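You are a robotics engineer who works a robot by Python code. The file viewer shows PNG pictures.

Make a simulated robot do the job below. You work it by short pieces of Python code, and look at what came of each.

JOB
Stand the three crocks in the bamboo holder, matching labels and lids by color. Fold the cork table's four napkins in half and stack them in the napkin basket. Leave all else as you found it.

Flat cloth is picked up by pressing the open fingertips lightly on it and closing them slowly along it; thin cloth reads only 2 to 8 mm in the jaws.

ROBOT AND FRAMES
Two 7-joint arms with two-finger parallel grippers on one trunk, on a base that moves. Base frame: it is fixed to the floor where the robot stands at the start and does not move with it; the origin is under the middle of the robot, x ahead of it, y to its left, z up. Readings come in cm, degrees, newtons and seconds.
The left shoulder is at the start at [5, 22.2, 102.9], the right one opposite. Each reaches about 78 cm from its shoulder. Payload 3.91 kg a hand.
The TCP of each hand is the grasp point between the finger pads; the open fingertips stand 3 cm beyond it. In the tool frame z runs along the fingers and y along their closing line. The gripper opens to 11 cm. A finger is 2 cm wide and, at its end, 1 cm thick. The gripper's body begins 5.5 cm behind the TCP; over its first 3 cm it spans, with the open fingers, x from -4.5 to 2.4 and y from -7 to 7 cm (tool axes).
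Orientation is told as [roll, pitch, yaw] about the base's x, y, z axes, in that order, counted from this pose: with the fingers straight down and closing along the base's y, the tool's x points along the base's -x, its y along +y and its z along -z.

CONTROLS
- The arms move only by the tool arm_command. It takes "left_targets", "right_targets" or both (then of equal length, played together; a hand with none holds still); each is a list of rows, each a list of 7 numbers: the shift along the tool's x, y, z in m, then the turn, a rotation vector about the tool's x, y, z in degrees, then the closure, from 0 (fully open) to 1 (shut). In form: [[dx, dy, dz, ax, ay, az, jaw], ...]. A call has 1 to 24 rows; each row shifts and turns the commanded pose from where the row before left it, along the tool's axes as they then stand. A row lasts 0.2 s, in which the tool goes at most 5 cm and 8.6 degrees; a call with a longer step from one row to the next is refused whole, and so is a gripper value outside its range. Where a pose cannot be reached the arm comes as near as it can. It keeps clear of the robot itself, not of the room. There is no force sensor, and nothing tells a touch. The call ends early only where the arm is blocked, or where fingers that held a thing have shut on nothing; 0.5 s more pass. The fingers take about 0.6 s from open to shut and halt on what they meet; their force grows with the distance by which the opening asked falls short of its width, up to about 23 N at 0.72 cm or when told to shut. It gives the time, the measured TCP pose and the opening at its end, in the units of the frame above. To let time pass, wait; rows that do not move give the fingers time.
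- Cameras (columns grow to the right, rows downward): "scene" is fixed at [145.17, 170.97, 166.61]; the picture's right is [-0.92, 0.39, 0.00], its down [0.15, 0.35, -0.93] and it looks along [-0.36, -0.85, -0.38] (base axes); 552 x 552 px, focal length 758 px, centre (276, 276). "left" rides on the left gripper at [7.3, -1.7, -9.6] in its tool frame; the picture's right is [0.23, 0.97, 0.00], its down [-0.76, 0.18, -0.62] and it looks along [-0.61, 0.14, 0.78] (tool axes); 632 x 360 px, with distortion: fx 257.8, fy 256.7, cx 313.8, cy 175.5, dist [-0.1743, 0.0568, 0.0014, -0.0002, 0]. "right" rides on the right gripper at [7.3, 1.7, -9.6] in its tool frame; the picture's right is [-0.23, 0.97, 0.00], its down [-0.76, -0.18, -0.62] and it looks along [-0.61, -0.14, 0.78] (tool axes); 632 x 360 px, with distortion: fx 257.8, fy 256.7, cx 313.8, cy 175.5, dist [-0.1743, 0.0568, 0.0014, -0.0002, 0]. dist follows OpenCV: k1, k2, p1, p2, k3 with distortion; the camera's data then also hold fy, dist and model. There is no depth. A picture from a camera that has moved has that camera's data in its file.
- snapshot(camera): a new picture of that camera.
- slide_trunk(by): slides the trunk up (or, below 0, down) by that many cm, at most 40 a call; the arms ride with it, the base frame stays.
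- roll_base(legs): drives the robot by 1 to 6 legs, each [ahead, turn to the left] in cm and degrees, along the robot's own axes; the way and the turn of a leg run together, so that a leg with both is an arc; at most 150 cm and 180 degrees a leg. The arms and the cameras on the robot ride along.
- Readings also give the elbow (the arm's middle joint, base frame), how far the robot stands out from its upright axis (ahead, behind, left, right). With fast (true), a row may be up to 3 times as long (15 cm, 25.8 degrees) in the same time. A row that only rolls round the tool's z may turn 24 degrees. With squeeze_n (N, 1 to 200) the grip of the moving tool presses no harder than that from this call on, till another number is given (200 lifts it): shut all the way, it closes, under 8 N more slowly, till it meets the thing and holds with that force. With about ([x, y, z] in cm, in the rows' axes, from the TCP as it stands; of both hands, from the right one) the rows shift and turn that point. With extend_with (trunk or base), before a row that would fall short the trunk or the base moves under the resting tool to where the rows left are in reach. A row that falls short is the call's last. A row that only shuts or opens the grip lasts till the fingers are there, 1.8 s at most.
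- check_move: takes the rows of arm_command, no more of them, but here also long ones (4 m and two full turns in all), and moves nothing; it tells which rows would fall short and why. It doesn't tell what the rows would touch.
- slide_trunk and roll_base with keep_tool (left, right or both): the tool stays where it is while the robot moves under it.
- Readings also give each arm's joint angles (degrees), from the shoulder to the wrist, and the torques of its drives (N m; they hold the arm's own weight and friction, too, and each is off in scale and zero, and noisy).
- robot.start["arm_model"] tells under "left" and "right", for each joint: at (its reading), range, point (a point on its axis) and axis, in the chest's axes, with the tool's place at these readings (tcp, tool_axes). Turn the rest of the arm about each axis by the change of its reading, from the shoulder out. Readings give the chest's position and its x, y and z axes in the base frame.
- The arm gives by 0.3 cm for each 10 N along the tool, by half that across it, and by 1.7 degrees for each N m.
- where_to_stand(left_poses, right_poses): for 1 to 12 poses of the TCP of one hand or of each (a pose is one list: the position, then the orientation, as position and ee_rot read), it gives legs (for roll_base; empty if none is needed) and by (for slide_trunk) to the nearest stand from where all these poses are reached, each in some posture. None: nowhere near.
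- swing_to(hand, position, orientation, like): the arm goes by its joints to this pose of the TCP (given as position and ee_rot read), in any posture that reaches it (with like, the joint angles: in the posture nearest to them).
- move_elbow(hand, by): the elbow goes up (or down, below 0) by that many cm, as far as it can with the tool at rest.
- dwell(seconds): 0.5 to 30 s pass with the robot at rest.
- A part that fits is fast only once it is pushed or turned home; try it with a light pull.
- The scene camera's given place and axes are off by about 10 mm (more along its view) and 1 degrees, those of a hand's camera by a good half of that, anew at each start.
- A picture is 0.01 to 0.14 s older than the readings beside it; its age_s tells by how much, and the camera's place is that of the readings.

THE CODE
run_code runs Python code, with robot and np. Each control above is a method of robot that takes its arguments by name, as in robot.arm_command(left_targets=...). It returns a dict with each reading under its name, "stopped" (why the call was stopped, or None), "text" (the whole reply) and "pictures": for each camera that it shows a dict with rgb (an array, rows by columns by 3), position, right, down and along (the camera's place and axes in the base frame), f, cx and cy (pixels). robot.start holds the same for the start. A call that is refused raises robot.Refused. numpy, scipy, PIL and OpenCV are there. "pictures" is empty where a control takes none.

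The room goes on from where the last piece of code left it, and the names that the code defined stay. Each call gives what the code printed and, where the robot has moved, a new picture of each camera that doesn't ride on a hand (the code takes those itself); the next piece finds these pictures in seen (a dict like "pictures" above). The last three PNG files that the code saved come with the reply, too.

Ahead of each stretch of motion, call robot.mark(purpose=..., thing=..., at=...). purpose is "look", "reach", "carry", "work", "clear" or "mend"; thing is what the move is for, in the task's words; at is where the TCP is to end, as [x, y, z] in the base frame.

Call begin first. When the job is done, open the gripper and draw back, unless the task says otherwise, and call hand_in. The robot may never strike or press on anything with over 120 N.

Request:
begin()

```text
The code runs in /workdir/runs/start0.
t: 0.0
left_position: [47.11, 1.38, 92.35]
left_ee_rot: [0.0, -0.1, 0.0]
left_finger_gap: 10.98
left_joint angles: [102.2, 12.9, -91.3, 79.1, -78.6, 93.6, -113.6]
left_joint torques: [13.42, 0.36, 4.95, -1.51, -0.01, 0.04, -0.04]
left_elbow: [33.8, 26.9, 109.1]
right_position: [37.23, -28.02, 99.55]
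right_ee_rot: [-0.1, -0.1, 0.0]
right_finger_gap: 10.98
right_joint angles: [-19.4, 131.0, 31.4, 111.6, -52.2, 81.6, -143.0]
right_joint torques: [7.34, 5.86, 4.46, -3.0, 0.09, 0.03, -0.07]
right_elbow: [13.4, -44.0, 121.5]
trunk travel left (down, up): [-27.1, 21.1]
robot x, y, heading: [0.02, -0.02, 0.1]
stands out: [52.0, 29.0, 33.0, 52.0]
chest position: [-0.0, 0.0, 102.93]
chest axes: [[1.0, 0.0, 0.0], [0.0, 1.0, 0.0], [0.0, 0.0, 1.0]]
at 0 s; pictures: scene
```

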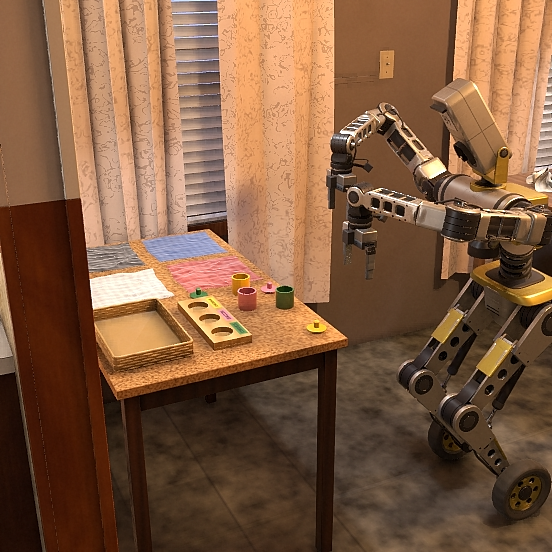

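```python
import numpy as np, cv2
from PIL import Image
print(robot.start.keys())
for k,v in robot.start.items():
    if k not in ('pictures','text'): print(k, v)
S0=robot.start['pictures']['scene']
print({k:v for k,v in S0.items() if k!='rgb'})
Image.fromarray(S0['rgb']).crop((70,210,370,420)).resize((1500,1050),Image.LANCZOS).save('s.png')
for c in ('left','right'):
    r=robot.snapshot(camera=c)
    p=r['pictures'][c]
    print({k:v for k,v in p.items() if k!='rgb'})
    Image.fromarray(p['rgb']).resize((1264,720),Image.LANCZOS).save(c+'.png')
```

```text
dict_keys(['stopped', 'text', 't', 'left_position', 'left_ee_rot', 'left_finger_gap', 'left_joint angles', 'left_joint torques', 'left_elbow', 'right_position', 'right_ee_rot', 'right_finger_gap', 'right_joint angles', 'right_joint torques', 'right_elbow', 'trunk travel left (down, up)', 'robot x, y, heading', 'stands out', 'chest position', 'chest axes', 'pictures', 'arm_model'])
stopped None
t 0.0
left_position [47.11, 1.38, 92.35]
left_ee_rot [0.0, -0.1, 0.0]
left_finger_gap 10.98
left_joint angles [102.2, 12.9, -91.3, 79.1, -78.6, 93.6, -113.6]
left_joint torques [13.42, 0.36, 4.95, -1.51, -0.01, 0.04, -0.04]
left_elbow [33.8, 26.9, 109.1]
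right_position [37.23, -28.02, 99.55]
right_ee_rot [-0.1, -0.1, 0.0]
right_finger_gap 10.98
right_joint angles [-19.4, 131.0, 31.4, 111.6, -52.2, 81.6, -143.0]
right_joint torques [7.34, 5.86, 4.46, -3.0, 0.09, 0.03, -0.07]
right_elbow [13.4, -44.0, 121.5]
trunk travel left (down, up) [-27.1, 21.1]
robot x, y, heading [0.02, -0.02, 0.1]
stands out [52.0, 29.0, 33.0, 52.0]
chest position [-0.0, 0.0, 102.93]
chest axes [[1.0, 0.0, 0.0], [0.0, 1.0, 0.0], [0.0, 0.0, 1.0]]
arm_model {'left': {'at': [102.23, 12.88, -91.31, 79.06, -78.62, 93.63, -113.59], 'range': [[-66.0, 170.0], [-23.0, 147.0], [-147.0, 147.0], [2.0, 144.0], [-164.0, 164.0], [-115.0, 115.0], [-172.0, 172.0]], 'point': [[5.0, 15.78, 0.0], [5.0, 22.22, 0.0], [13.51, 24.21, 1.84], [33.8, 26.91, 6.19], [39.27, 19.29, 7.18], [47.09, 1.38, 8.42], [47.09, 1.38, 2.92]], 'axis': [[0.0, -1.0, 0.0], [-0.2118, 0.0, 0.9773], [-0.9527, -0.2229, -0.2064], [0.2067, 0.0222, -0.9781], [-0.3994, 0.9146, -0.0636], [0.9164, 0.4003, 0.0011], [-0.0012, -0.0001, 1.0]], 'slides': [False, False, False, False, False, False, False], 'tcp': [47.11, 1.38, -10.58], 'tool_axes': [[-1.0, -0.0001, -0.0012], [-0.0001, 1.0, 0.0001], [0.0012, 0.0001, -1.0]]}, 'right': {'at': [-19.38, 131.05, 31.42, 111.56, -52.19, 81.58, -143.0], 'range': [[-66.0, 170.0], [-23.0, 147.0], [-147.0, 147.0], [2.0, 144.0], [-164.0, 164.0], [-115.0, 115.0], [-172.0, 172.0]], 'point': [[5.0, -15.78, 0.0], [5.0, -22.22, 0.0], [6.95, -28.96, 5.53], [13.36, -43.98, 18.61], [21.73, -39.64, 18.48], [37.2, -27.98, 15.62], [37.21, -27.99, 10.12]], 'axis': [[0.0, -1.0, 0.0], [-0.9433, 0.0, 0.3318], [0.2179, -0.7541, 0.6195], [-0.2783, 0.5604, 0.7801], [0.7899, 0.5955, -0.146], [-0.6023, 0.7983, -0.0025], [0.0019, -0.0018, -1.0]], 'slides': [False, False, False, False, False, False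, False], 'tcp': [37.23, -28.02, -3.38], 'tool_axes': [[-1.0, -0.0006, -0.0019], [-0.0006, 1.0, -0.0018], [0.0019, -0.0018, -1.0]]}}
{'position': array([145.17, 170.97, 166.61]), 'right': array([-0.9195,  0.3931,  0.    ]), 'down': array([ 0.1486,  0.3476, -0.9258]), 'along': array([-0.3639, -0.8513, -0.378 ]), 'f': 758.3, 'cx': 276.0, 'cy': 276.0, 'age_s': 0.064}
{'position': array([ 39.89,  -0.37, 101.93]), 'right': array([-2.270e-01,  9.739e-01,  4.000e-04]), 'down': array([0.7609, 0.1771, 0.6243]), 'along': array([ 0.6079,  0.142 , -0.7812]), 'f': 257.8, 'cx': 313.8, 'cy': 175.5, 'fy': 256.7, 'dist': array([-0.1743,  0.0568,  0.0014, -0.0002,  0.    ]), 'model': 'radial', 'age_s': 0.02}
{'position': array([ 29.92, -26.27, 109.17]), 'right': array([ 2.272e-01,  9.739e-01, -6.000e-04]), 'down': array([ 0.7604, -0.177 ,  0.6247]), 'along': array([ 0.6083, -0.1423, -0.7808]), 'f': 257.8, 'cx': 313.8, 'cy': 175.5, 'fy': 256.7, 'dist': array([-0.1743,  0.0568,  0.0014, -0.0002,  0.    ]), 'model': 'radial', 'age_s': 0.023}
at 0 s; pictures: s.png, left.png, right.png
```

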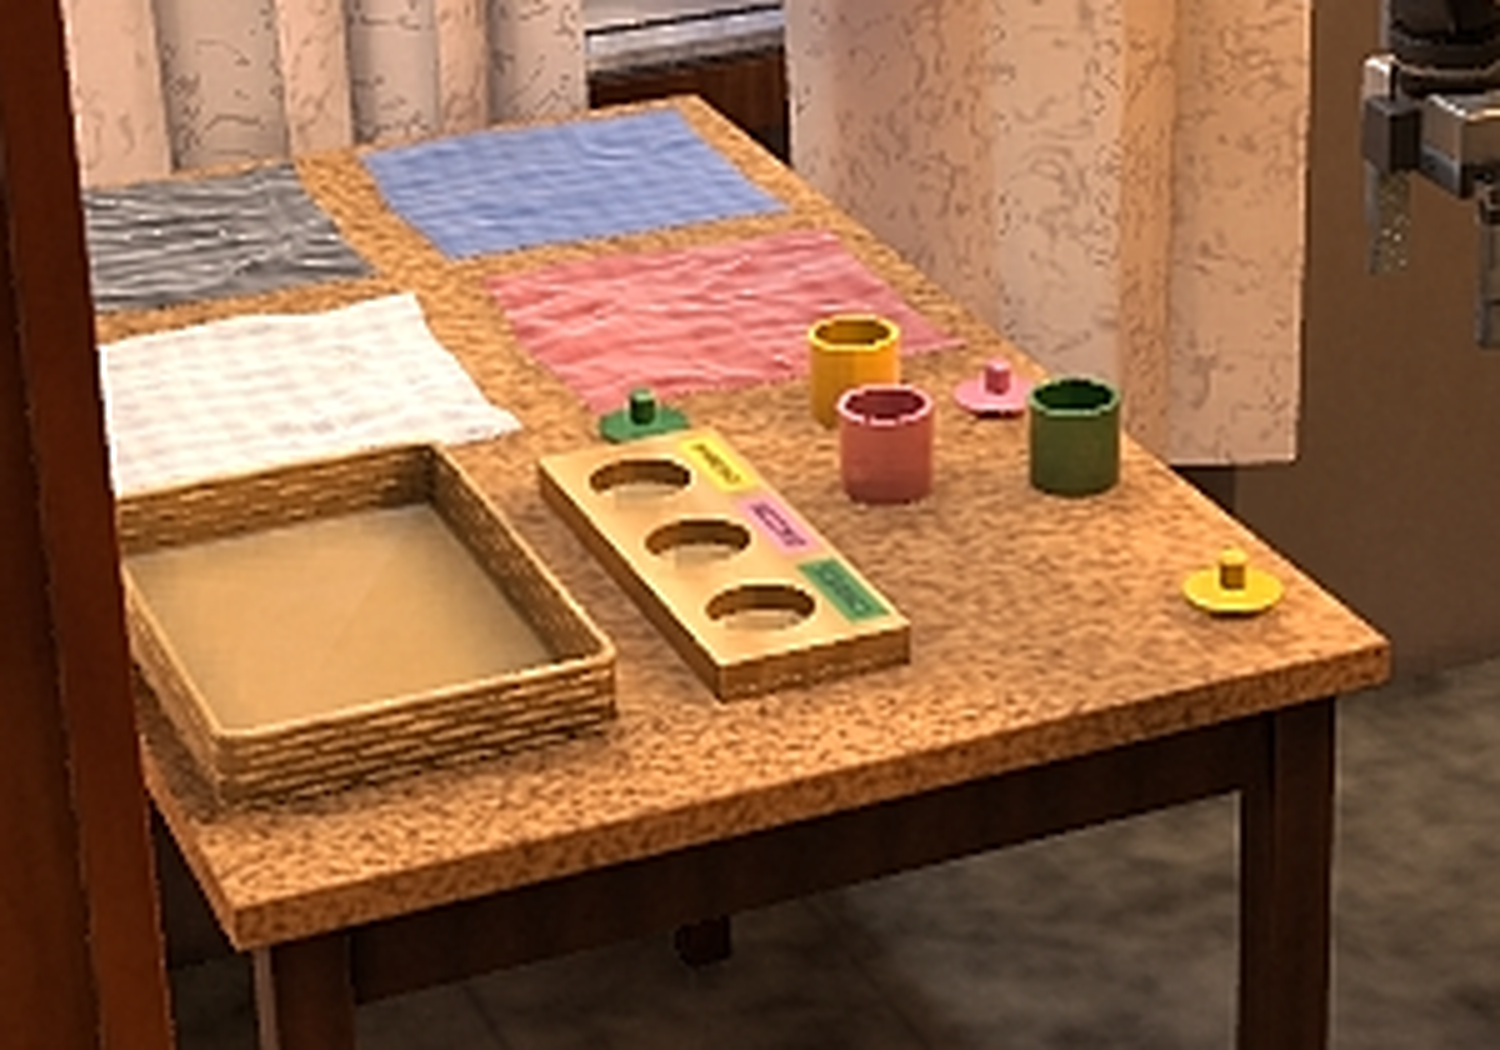

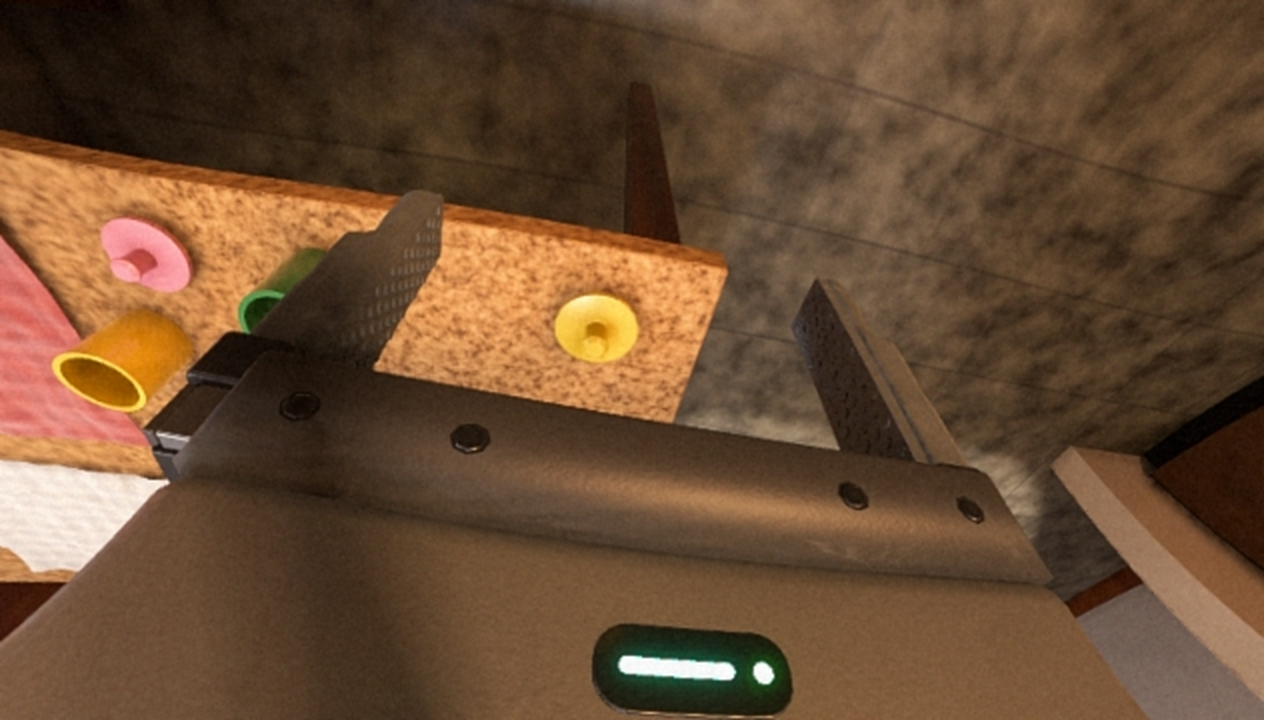

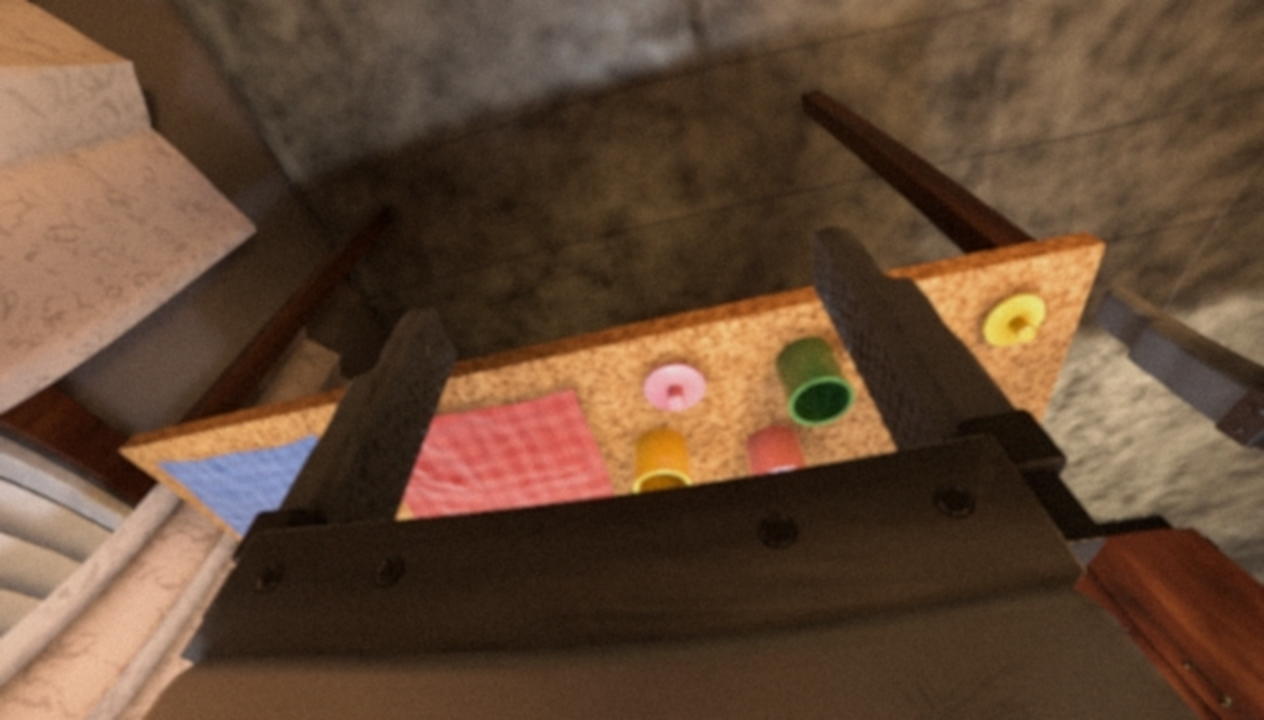

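```python
from scipy.spatial.transform import Rotation as Rot
from scipy.optimize import least_squares
np.set_printoptions(precision=2,suppress=True)
def Kof(p): return np.array([[p['f'],0,p['cx']],[0,p.get('fy',p['f']),p['cy']],[0,0,1.]])
def Dof(p): return np.array(p.get('dist',np.zeros(5)),float)
def Rc(p): return np.array([p['right'],p['down'],p['along']],float)
def ray(p,u,v):
    n=cv2.undistortPointsIter(np.array([[[u,v]]],float),Kof(p),Dof(p),None,None,(cv2.TERM_CRITERIA_COUNT|cv2.TERM_CRITERIA_EPS,100,1e-9))[0,0]
    d=Rc(p).T@np.array([n[0],n[1],1.]); return np.array(p['position'],float),d/np.linalg.norm(d)
def onz(p,u,v,z):
    o,d=ray(p,u,v); return o+d*(z-o[2])/d[2]
def proj(p,X):
    X=np.atleast_2d(np.array(X,float)); c=(X-p['position'])@Rc(p).T
    x=c[:,0]/c[:,2];y=c[:,1]/c[:,2];k1,k2,p1,p2,k3=Dof(p);r2=x*x+y*y
    f=1+k1*r2+k2*r2*r2+k3*r2**3
    xd=x*f+2*p1*x*y+p2*(r2+2*x*x); yd=y*f+p1*(r2+2*y*y)+2*p2*x*y
    o=np.stack([p['f']*xd+p['cx'],p.get('fy',p['f'])*yd+p['cy']],1); o[c[:,2]<=0]=-1e4
    return o
def tri(obs):
    A=np.zeros((3,3));b=np.zeros(3);rs=[]
    for p,u,v in obs:
        o,d=ray(p,u,v);M=np.eye(3)-np.outer(d,d);A+=M;b+=M@o;rs.append((o,d))
    X=np.linalg.solve(A,b)
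    return X,[round(float(np.linalg.norm(np.cross(X-o,d))),2) for o,d in rs]
def snap(c): return robot.snapshot(camera=c)['pictures'][c]
L0=snap('left');R0=snap('right')
def sc(u,v): return (S0,70+u/5-0.4,210+v/5-0.4)
def l(u,v): return (L0,u/2-.25,v/2-.25)
def r(u,v): return (R0,u/2-.25,v/2-.25)
print('corner near-left',tri([sc(1391,643),l(727,266),r(1105,243)]))
print('corner near-right',tri([sc(697,95),r(122,451)]))
print('yellow lid knob',tri([sc(1233,555),l(595,347),r(1027,333)]))
print('pink lid knob',tri([sc(997,364),l(124,269),r(676,402)]))
print('yellow crock top',tri([sc(854,329),l(99,381)]))
print('green crock top',tri([sc(1074,393),r(820,402)]))
print('pink napkin corner',tri([sc(965,343),r(575,391)]))
print('blue napkin corner',tri([sc(677,109),r(160,464)]))
```

```text
corner near-left (array([54.74,  9.38, 73.24]), [0.16, 0.69, 0.58])
corner near-right (array([ 58.94, -97.79,  72.54]), [0.68, 0.68])
yellow lid knob (array([60.74,  2.05, 76.29]), [0.2, 0.63, 0.46])
pink lid knob (array([ 61.73, -29.48,  75.82]), [0.11, 0.69, 0.62])
yellow crock top (array([ 69.94, -32.83,  78.03]), [0.19, 0.19])
green crock top (array([ 62.21, -17.25,  78.88]), [0.21, 0.21])
pink napkin corner (array([ 60.58, -38.41,  73.89]), [0.29, 0.29])
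blue napkin corner (array([ 61.79, -94.07,  72.94]), [0.68, 0.68])
at 0 s; pictures: none, as the robot has not moved
```

```python
def topview(p,z,xr,yr,s=10,grid=5,name=None):
    # picture: up = +x, left = +y
    xs=np.arange(xr[1],xr[0],-1/s); ys=np.arange(yr[1],yr[0],-1/s)
    X,Y=np.meshgrid(xs,ys,indexing='ij')
    P=np.stack([X.ravel(),Y.ravel(),np.full(X.size,z)],1)
    uv=proj(p,P)
    c=(P-p['position'])@Rc(p).T
    uv[(c[:,0]**2+c[:,1]**2)>4.5*c[:,2]**2]=-1e4
    uv=uv.reshape(X.shape+(2,)).astype(np.float32)
    im=cv2.remap(p['rgb'],uv[...,0],uv[...,1],cv2.INTER_CUBIC)
    im=np.ascontiguousarray(im)
    if grid:
        ov=im.copy()
        for x in np.arange(np.ceil(xr[0]/grid)*grid,xr[1],grid):
            v=int(round((xr[1]-x)*s)); cv2.line(ov,(0,v),(im.shape[1],v),(0,255,255),1); cv2.putText(im,'%g'%x,(2,v-2),0,0.45,(255,255,255),1);cv2.putText(ov,'%g'%x,(2,v-2),0,0.45,(255,255,255),1)
        for y in np.arange(np.ceil(yr[0]/grid)*grid,yr[1],grid):
            u=int(round((yr[1]-y)*s)); cv2.line(ov,(u,0),(u,im.shape[0]),(0,255,255),1); cv2.putText(im,'%g'%y,(u+2,12),0,0.45,(255,255,255),1);cv2.putText(ov,'%g'%y,(u+2,12),0,0.45,(255,255,255),1)
        im=cv2.addWeighted(im,0.7,ov,0.3,0)
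    if name: Image.fromarray(im).save(name)
    return im
topview(S0,73,(45,125),(-110,25),name='a.png')
topview(L0,73,(45,125),(-110,25),name='b.png')
topview(R0,73,(45,125),(-110,25),name='c.png');
```

```text
at 0 s; pictures: a.png, b.png, c.png
```

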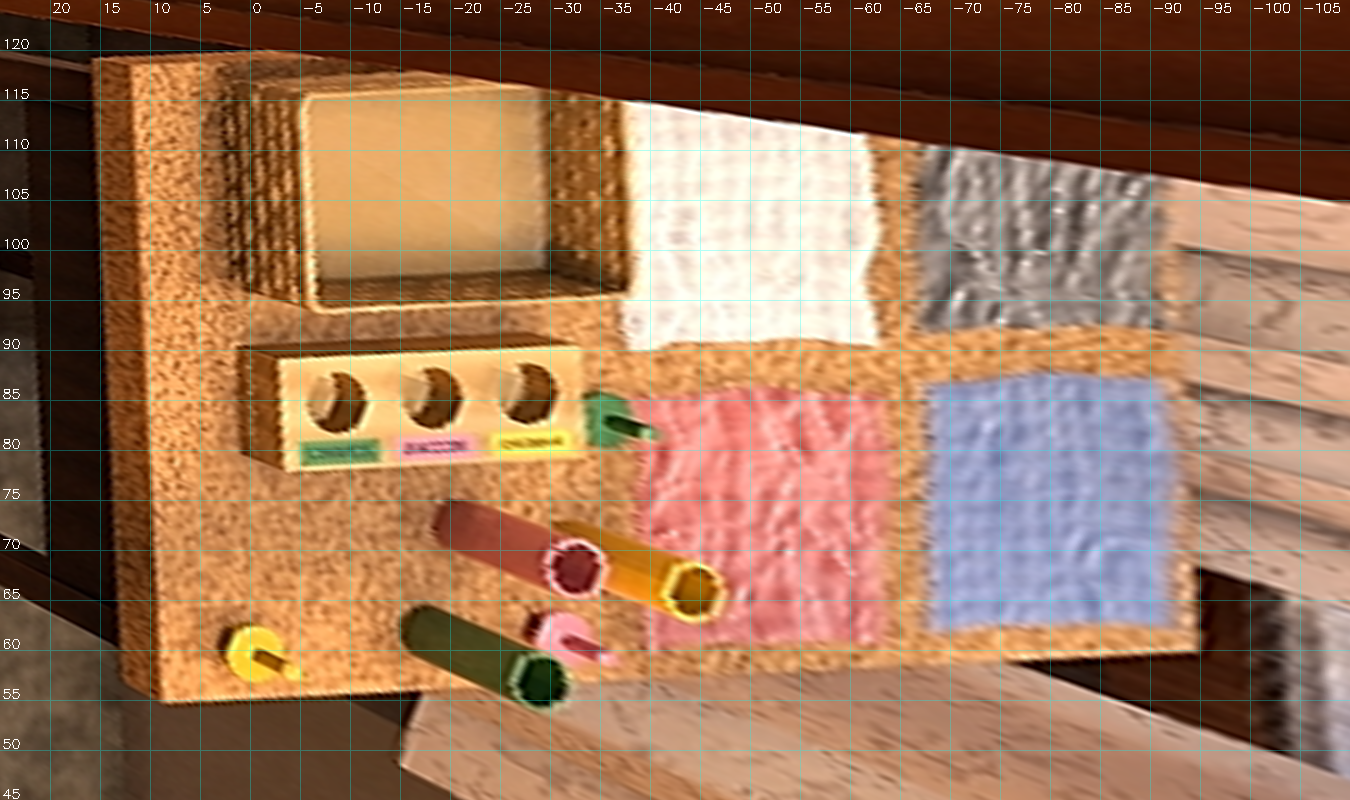

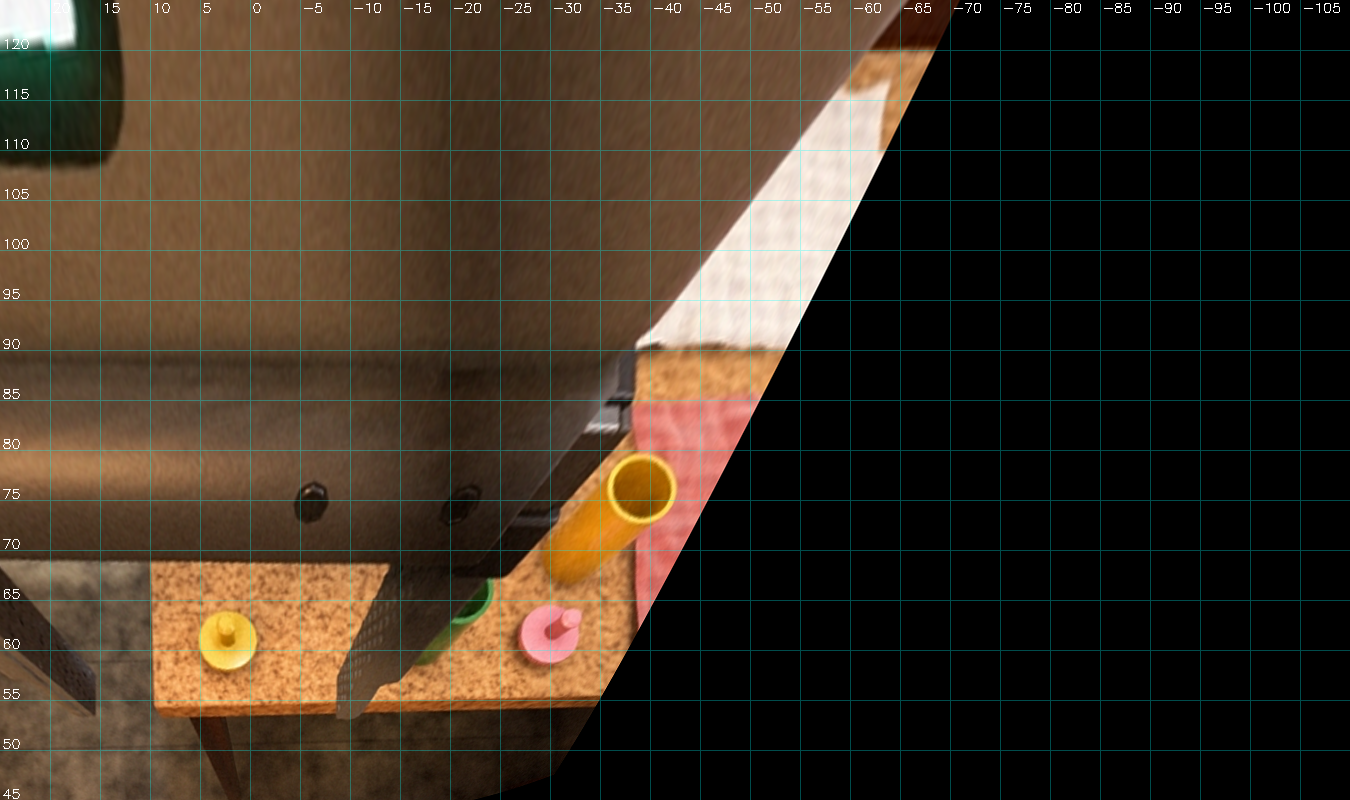

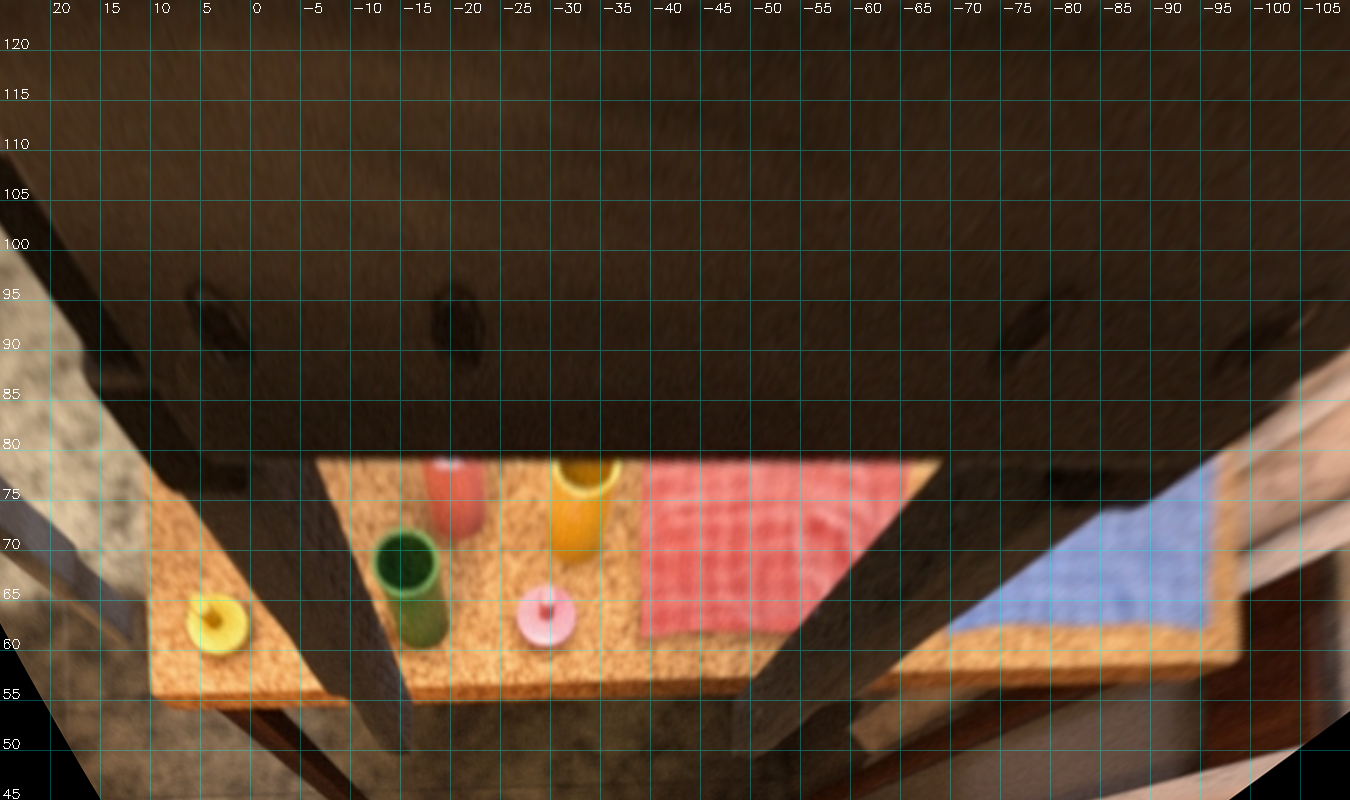

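```python
def zoom(p,box,k,name=None,pts=None,lines=None):
    im=np.array(Image.fromarray(p['rgb']).crop(box).resize(((box[2]-box[0])*k,(box[3]-box[1])*k),Image.LANCZOS))
    f=lambda uv:(int(round((uv[0]-box[0]+.5)*k-.5)),int(round((uv[1]-box[1]+.5)*k-.5)))
    for ln in (lines or []):
        uv=proj(p,ln)
        for a,b in zip(uv[:-1],uv[1:]):
            if a[0]>-1e3 and b[0]>-1e3: cv2.line(im,f(a),f(b),(0,255,255),1,cv2.LINE_AA)
    for X in (pts if pts is not None else []):
        cv2.circle(im,f(proj(p,X)[0]),3,(255,0,0),-1)
    if name: Image.fromarray(im).save(name)
    return im
zoom(S0,(310,60,552,540),3,'a.png',lines=[[[0,0,0],[0,0,140]],[[0,0,73],[20,0,73]],[[0,0,83],[20,0,83]],[[10,0,60],[10,0,100]],[[20,0,60],[20,0,100]]])
def ony(p,u,v,y):
    o,d=ray(p,u,v); return o+d*(y-o[1])/d[1]
print('left knee',ony(S0,465,420,17),'right knee',ony(S0,420,380,-17))
print('curtain low corner',tri([(S0,329,302),r(255,232)]))
print('near leg foot',tri([l(640,85),r(812,95)]),'far right leg foot',onz(R0,390/2,210/2,0))
print('wall-floor',onz(S0,345,343,0),onz(S0,430,320,0),onz(R0,300/2,190/2,0),onz(R0,200/2,10/2,0))
import json
print(robot.where_to_stand(left_poses=[[103,-41,76,0,0,-90]],right_poses=[[103,-60,76,0,0,90]]))
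print(robot.where_to_stand(left_poses=[[73,-41,76,0,0,-90]],right_poses=[[73,-60,76,0,0,90]]))
```

```text
left knee [18.63 17.   42.55] right knee [ 11.57 -17.    36.4 ]
curtain low corner (array([ 34.6 , -57.52,  61.62]), [10.85, 10.85])
near leg foot (array([57.43,  5.66,  0.15]), [0.62, 0.62]) far right leg foot [ 61.46 -90.26   0.  ]
wall-floor [ -12.25 -113.41    0.  ] [ -64.01 -118.97    0.  ] [  50.69 -109.38    0.  ] [  12.99 -107.59   -0.  ]
{'stopped': None, 'text': 'legs: None\nby: None', 'legs': None, 'by': None, 'pictures': {}}
{'stopped': None, 'text': 'legs: [[0.0, -51.3], [48.02, 0.0], [0.0, 51.3]]\nby: 0.0', 'legs': [[0.0, -51.3], [48.02, 0.0], [0.0, 51.3]], 'by': 0.0, 'pictures': {}}
at 0 s; pictures: scene, a.png
```

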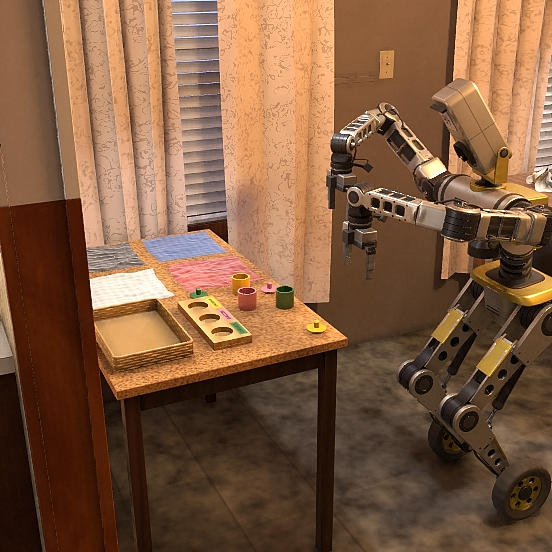

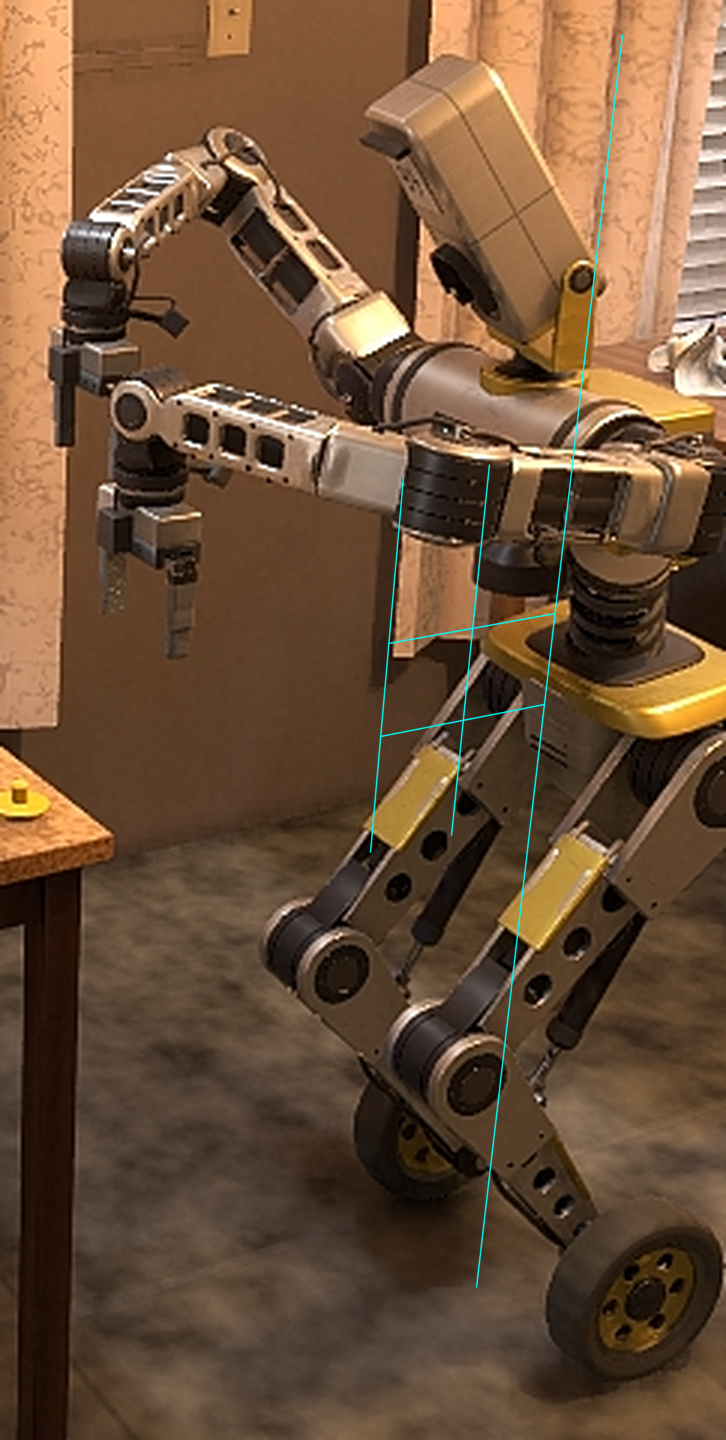

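```python
def zz(u,v): return (310+(u+.5)/3-.5,60+(v+.5)/3-.5)
def sym(a,b):
    f=lambda w: np.r_[proj(S0,[w[0],w[1],w[2]])[0]-zz(*a),proj(S0,[w[0],-w[1],w[2]])[0]-zz(*b)]
    s=least_squares(f,[0,15,60]); return s.x,s.fun
print('plate front',sym((605,712),(487,640)))
print('knee front',sym((392,1045),(265,935)))
print('yellow pad top',sym((580,840),(435,750)))
print('yellow pad bottom',sym((520,935),(385,838)))
print('wheel',sym((615,1285),(410,1125)))
for y in (-100,-104): print('curtain',ony(S0,329,302,y),ony(S0,230,200,y))
AM=robot.start['arm_model']
def fk(h,q,full=False):
    m=AM[h];R=np.eye(3);t=np.zeros(3);pts=[];axs=[]
    for i in range(7):
        p=np.array(m['point'][i]);a=np.array(m['axis'][i]);a=a/np.linalg.norm(a)
        pts.append(R@p+t);axs.append(R@a)
        Ri=Rot.from_rotvec(a*np.radians(q[i]-m['at'][i])).as_matrix()
        t=R@(p-Ri@p)+t;R=R@Ri
    P=R@np.array(m['tcp'])+t;T=R@np.array(m['tool_axes']).T
    return (P,T,np.array(pts),np.array(axs)) if full else (P,T)
RD=np.diag([-1.,1,-1])
def rpy2R(e): return Rot.from_euler('xyz',e,degrees=True).as_matrix()@RD
def R2rpy(R): return Rot.from_matrix(R@RD.T).as_euler('xyz',degrees=True)
def ik(h,P,T,q0):
    rg=np.array(AM[h]['range']);q0=np.clip(q0,rg[:,0]+1,rg[:,1]-1)
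    def f(q):
        p,t=fk(h,q);return np.r_[p-P,30*Rot.from_matrix(t@T.T).as_rotvec(),0.002*(q-q0)]
    s=least_squares(f,q0,bounds=(rg[:,0],rg[:,1]));return s.x,np.linalg.norm(s.fun[:6])
for h in ('left','right'):
    P,T,pts,_=fk(h,AM[h]['at'],True);print(h,np.linalg.norm(pts[3]-pts[1]),np.linalg.norm(pts[5]-pts[3]),np.linalg.norm(P-pts[5]))
    q=np.array(AM[h]['at']);q[3]=2;P,T,pts,_=fk(h,q,True);print('max',np.linalg.norm(pts[5]-pts[1]))
    for e in (10,20,30,144):
        q[3]=e;P,T,pts,_=fk(h,q,True);print(e,np.linalg.norm(pts[5]-pts[1]))
```

```text
plate front (array([ 0.46,  9.68, 76.34]), array([ 0.38, -0.68, -0.41,  0.73]))
knee front (array([24.02, 11.92, 45.09]), array([ 0.08, -0.09, -0.09,  0.1 ]))
yellow pad top (array([ 3.79, 11.96, 63.6 ]), array([-0.29,  0.44,  0.31, -0.48]))
yellow pad bottom (array([ 9.57, 11.69, 54.11]), array([-0.09,  0.12,  0.1 , -0.13]))
wheel (array([-3.01, 17.65, 11.12]), array([-1.78,  2.  ,  2.  , -2.24]))
curtain [   3.97 -100.     29.86] [  48.98 -100.     81.68]
curtain [   1.89 -104.     27.84] [  47.56 -104.     80.43]
left 29.828714353790037 28.86828536647094 19.000010526312874
max 58.62154086343822
10 58.686302179406674
20 58.36539119188022
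30 57.60040622955988
144 21.91704813311279
right 29.82816286666009 28.866688414156553 19.000065789359784
max 58.61916805635154
10 58.68423953805631
20 58.363730447098185
30 57.59916028929814
144 21.920438878527314
at 0 s; pictures: none, as the robot has not moved
```

```python
print('curtain corner from right cam', [onz(R0,255/2,232/2,z) for z in (28,30,35)], [onz(R0,132/2,63/2,z) for z in (28,30)],[onz(R0,150/2,128/2,z) for z in (28,30)])
print('tri curtain',tri([(S0,329,302),r(132,63)]))
ST=dict(robot.start)
def upd(res):
    for k,v in res.items():
        if k not in('pictures',): ST[k]=v
    return res
def pose(h): return np.array(ST[h+'_position'],float),rpy2R(ST[h+'_ee_rot'])
def show():
    for h in('left','right'): print(h,ST[h+'_position'],ST[h+'_ee_rot'],'gap',ST[h+'_finger_gap'],'q',ST[h+'_joint angles'],'elbow',ST[h+'_elbow'])
    print('t',ST['t'],'base',ST['robot x, y, heading'],'chest',ST['chest position'],'stopped',ST['stopped'])
def simlegs(legs,s0,n=20):
    x,y,th=s0;th=np.radians(th);out=[(x,y,np.degrees(th))]
    for a,t in legs:
        for i in range(n):
            d=np.radians(t)/n;x+=a/n*np.cos(th+d/2);y+=a/n*np.sin(th+d/2);th+=d;out.append((x,y,np.degrees(th)))
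    return np.array(out)
def mk(w,R=10): return [[R*np.radians(w[0]),-w[0]],[w[1],0],[R*np.radians(w[0]+2),w[0]+2]]
s=least_squares(lambda w:simlegs(mk(w),(0,0,0))[-1][:2]-[30,-40],[60,40]);legs=np.round(mk(s.x),1).tolist();print(legs)
tr=simlegs(legs,(0,0,0))
for nm,pt in dict(relbow=(13.4,-44),rhand=(37,-28),lhand=(47,1.4),lknee=(24,17),rknee=(24,-17)).items():
    w=np.array([[x+pt[0]*np.cos(np.radians(t))-pt[1]*np.sin(np.radians(t)),y+pt[0]*np.sin(np.radians(t))+pt[1]*np.cos(np.radians(t))] for x,y,t in tr]);print(nm,w.min(0),w.max(0))
```

```text
curtain corner from right cam [array([  49.88, -101.68,   28.  ]), array([ 49.39, -99.82,  30.  ]), array([ 48.16, -95.18,  35.  ])] [array([  20.44, -102.07,   28.  ]), array([  20.67, -100.2 ,   30.  ])] [array([  28.62, -107.39,   28.  ]), array([  28.66, -105.39,   30.  ])]
tri curtain (array([ 18.7 , -82.24,  43.1 ]), [5.64, 5.64])
[[11.9, -68.0], [29.7, 0.0], [12.2, 70.0]]
relbow [-26.48 -85.67] [ 44.96 -35.18]
rhand [ -2.8  -83.09] [ 67.99 -28.  ]
lhand [ 28.2  -76.86] [76.96  1.4 ]
lknee [ 24.   -49.69] [54.69 17.  ]
rknee [  2.53 -66.17] [ 54.61 -17.  ]
at 0 s; pictures: none, as the robot has not moved
```

```python
robot.mark(purpose='reach',thing='the crocks',at=[77,-37,92.4])
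res=upd(robot.roll_base(legs=legs));show()
def save(p,name,k=2,rot=True):
    im=Image.fromarray(p['rgb']).resize((p['rgb'].shape[1]*k,p['rgb'].shape[0]*k),Image.LANCZOS)
    (im.rotate(180) if rot else im).save(name)
L1=snap('left');R1=snap('right');PL=[(L0,np.array(robot.start['left_position']),rpy2R(robot.start['left_ee_rot'])),(L1,)+pose('left')]
PR=[(R0,np.array(robot.start['right_position']),rpy2R(robot.start['right_ee_rot'])),(R1,)+pose('right')]
save(L1,'a.png');save(R1,'b.png')
```

```text
left [77.02, -36.91, 92.39] [0.0, -0.1, 2.9] gap 10.98 q [102.2, 13.0, -91.2, 79.2, -78.6, 93.7, -113.5] elbow [62.5, -12.1, 109.1]
right [68.66, -66.79, 99.52] [-0.1, -0.1, 2.9] gap 10.98 q [-19.4, 131.0, 31.4, 111.6, -52.2, 81.5, -142.9] elbow [45.6, -83.9, 121.5]
t 8.2 base [29.77, -40.6, 2.9] chest [30.08, -40.68, 102.93] stopped None
at 8 s; pictures: scene, a.png, b.png
```

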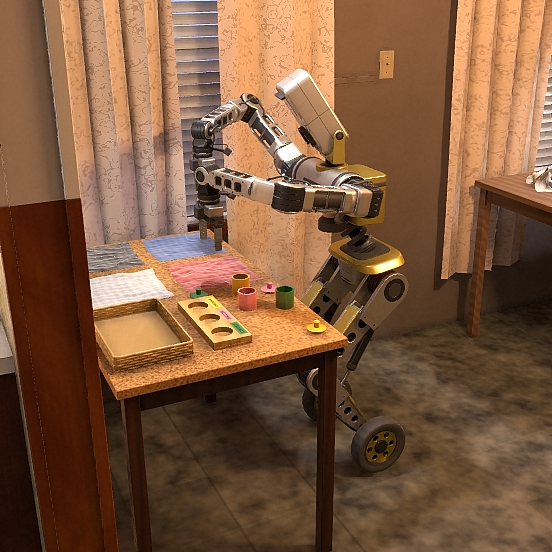

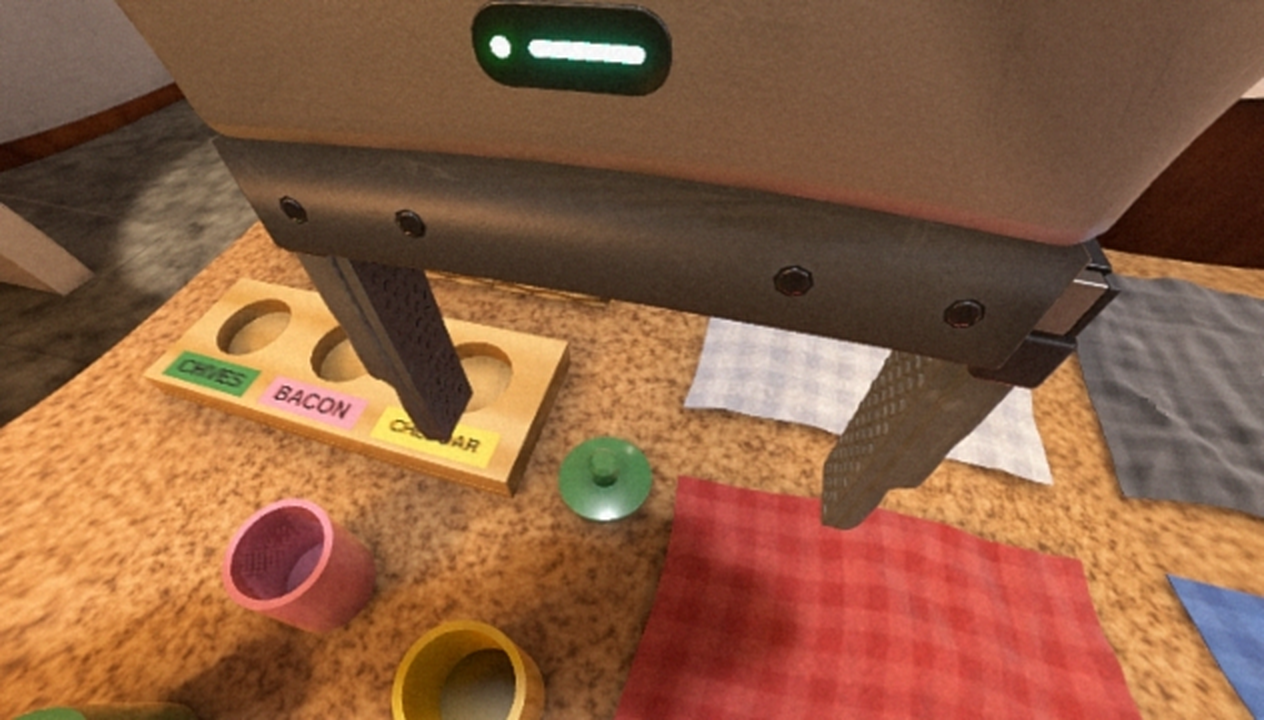

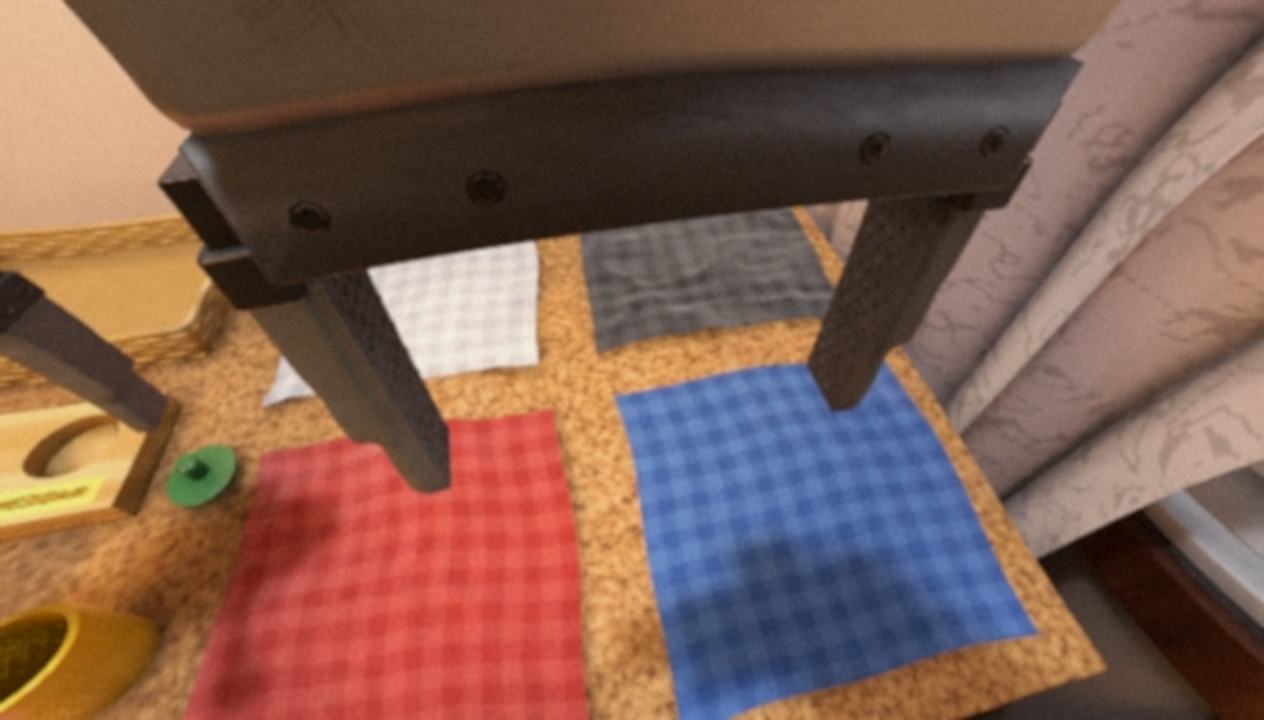

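```python
def fingerlines(P,T,g):
    out=[]
    for s in(1,-1):
        y=s*g/2
        out.append([P+T@np.array(v) for v in [(1,y,-4),(1,y,3),(-1,y,3),(-1,y,-4)]])
        out.append([P+T@np.array(v) for v in [(1,y,3),(1,y+s,3),(1,y+s,-1)]])
    return out
P,T=pose('left')
a=zoom(L1,(170,70,530,260),4,'a.png',lines=fingerlines(P,T,10.98))
P,T=pose('right')
a=zoom(R1,(140,90,520,290),4,'b.png',lines=fingerlines(P,T,10.98))
topview(L1,73,(55,125),(-110,25),name='c.png');
```

```text
at 8 s; pictures: a.png, b.png, c.png
```

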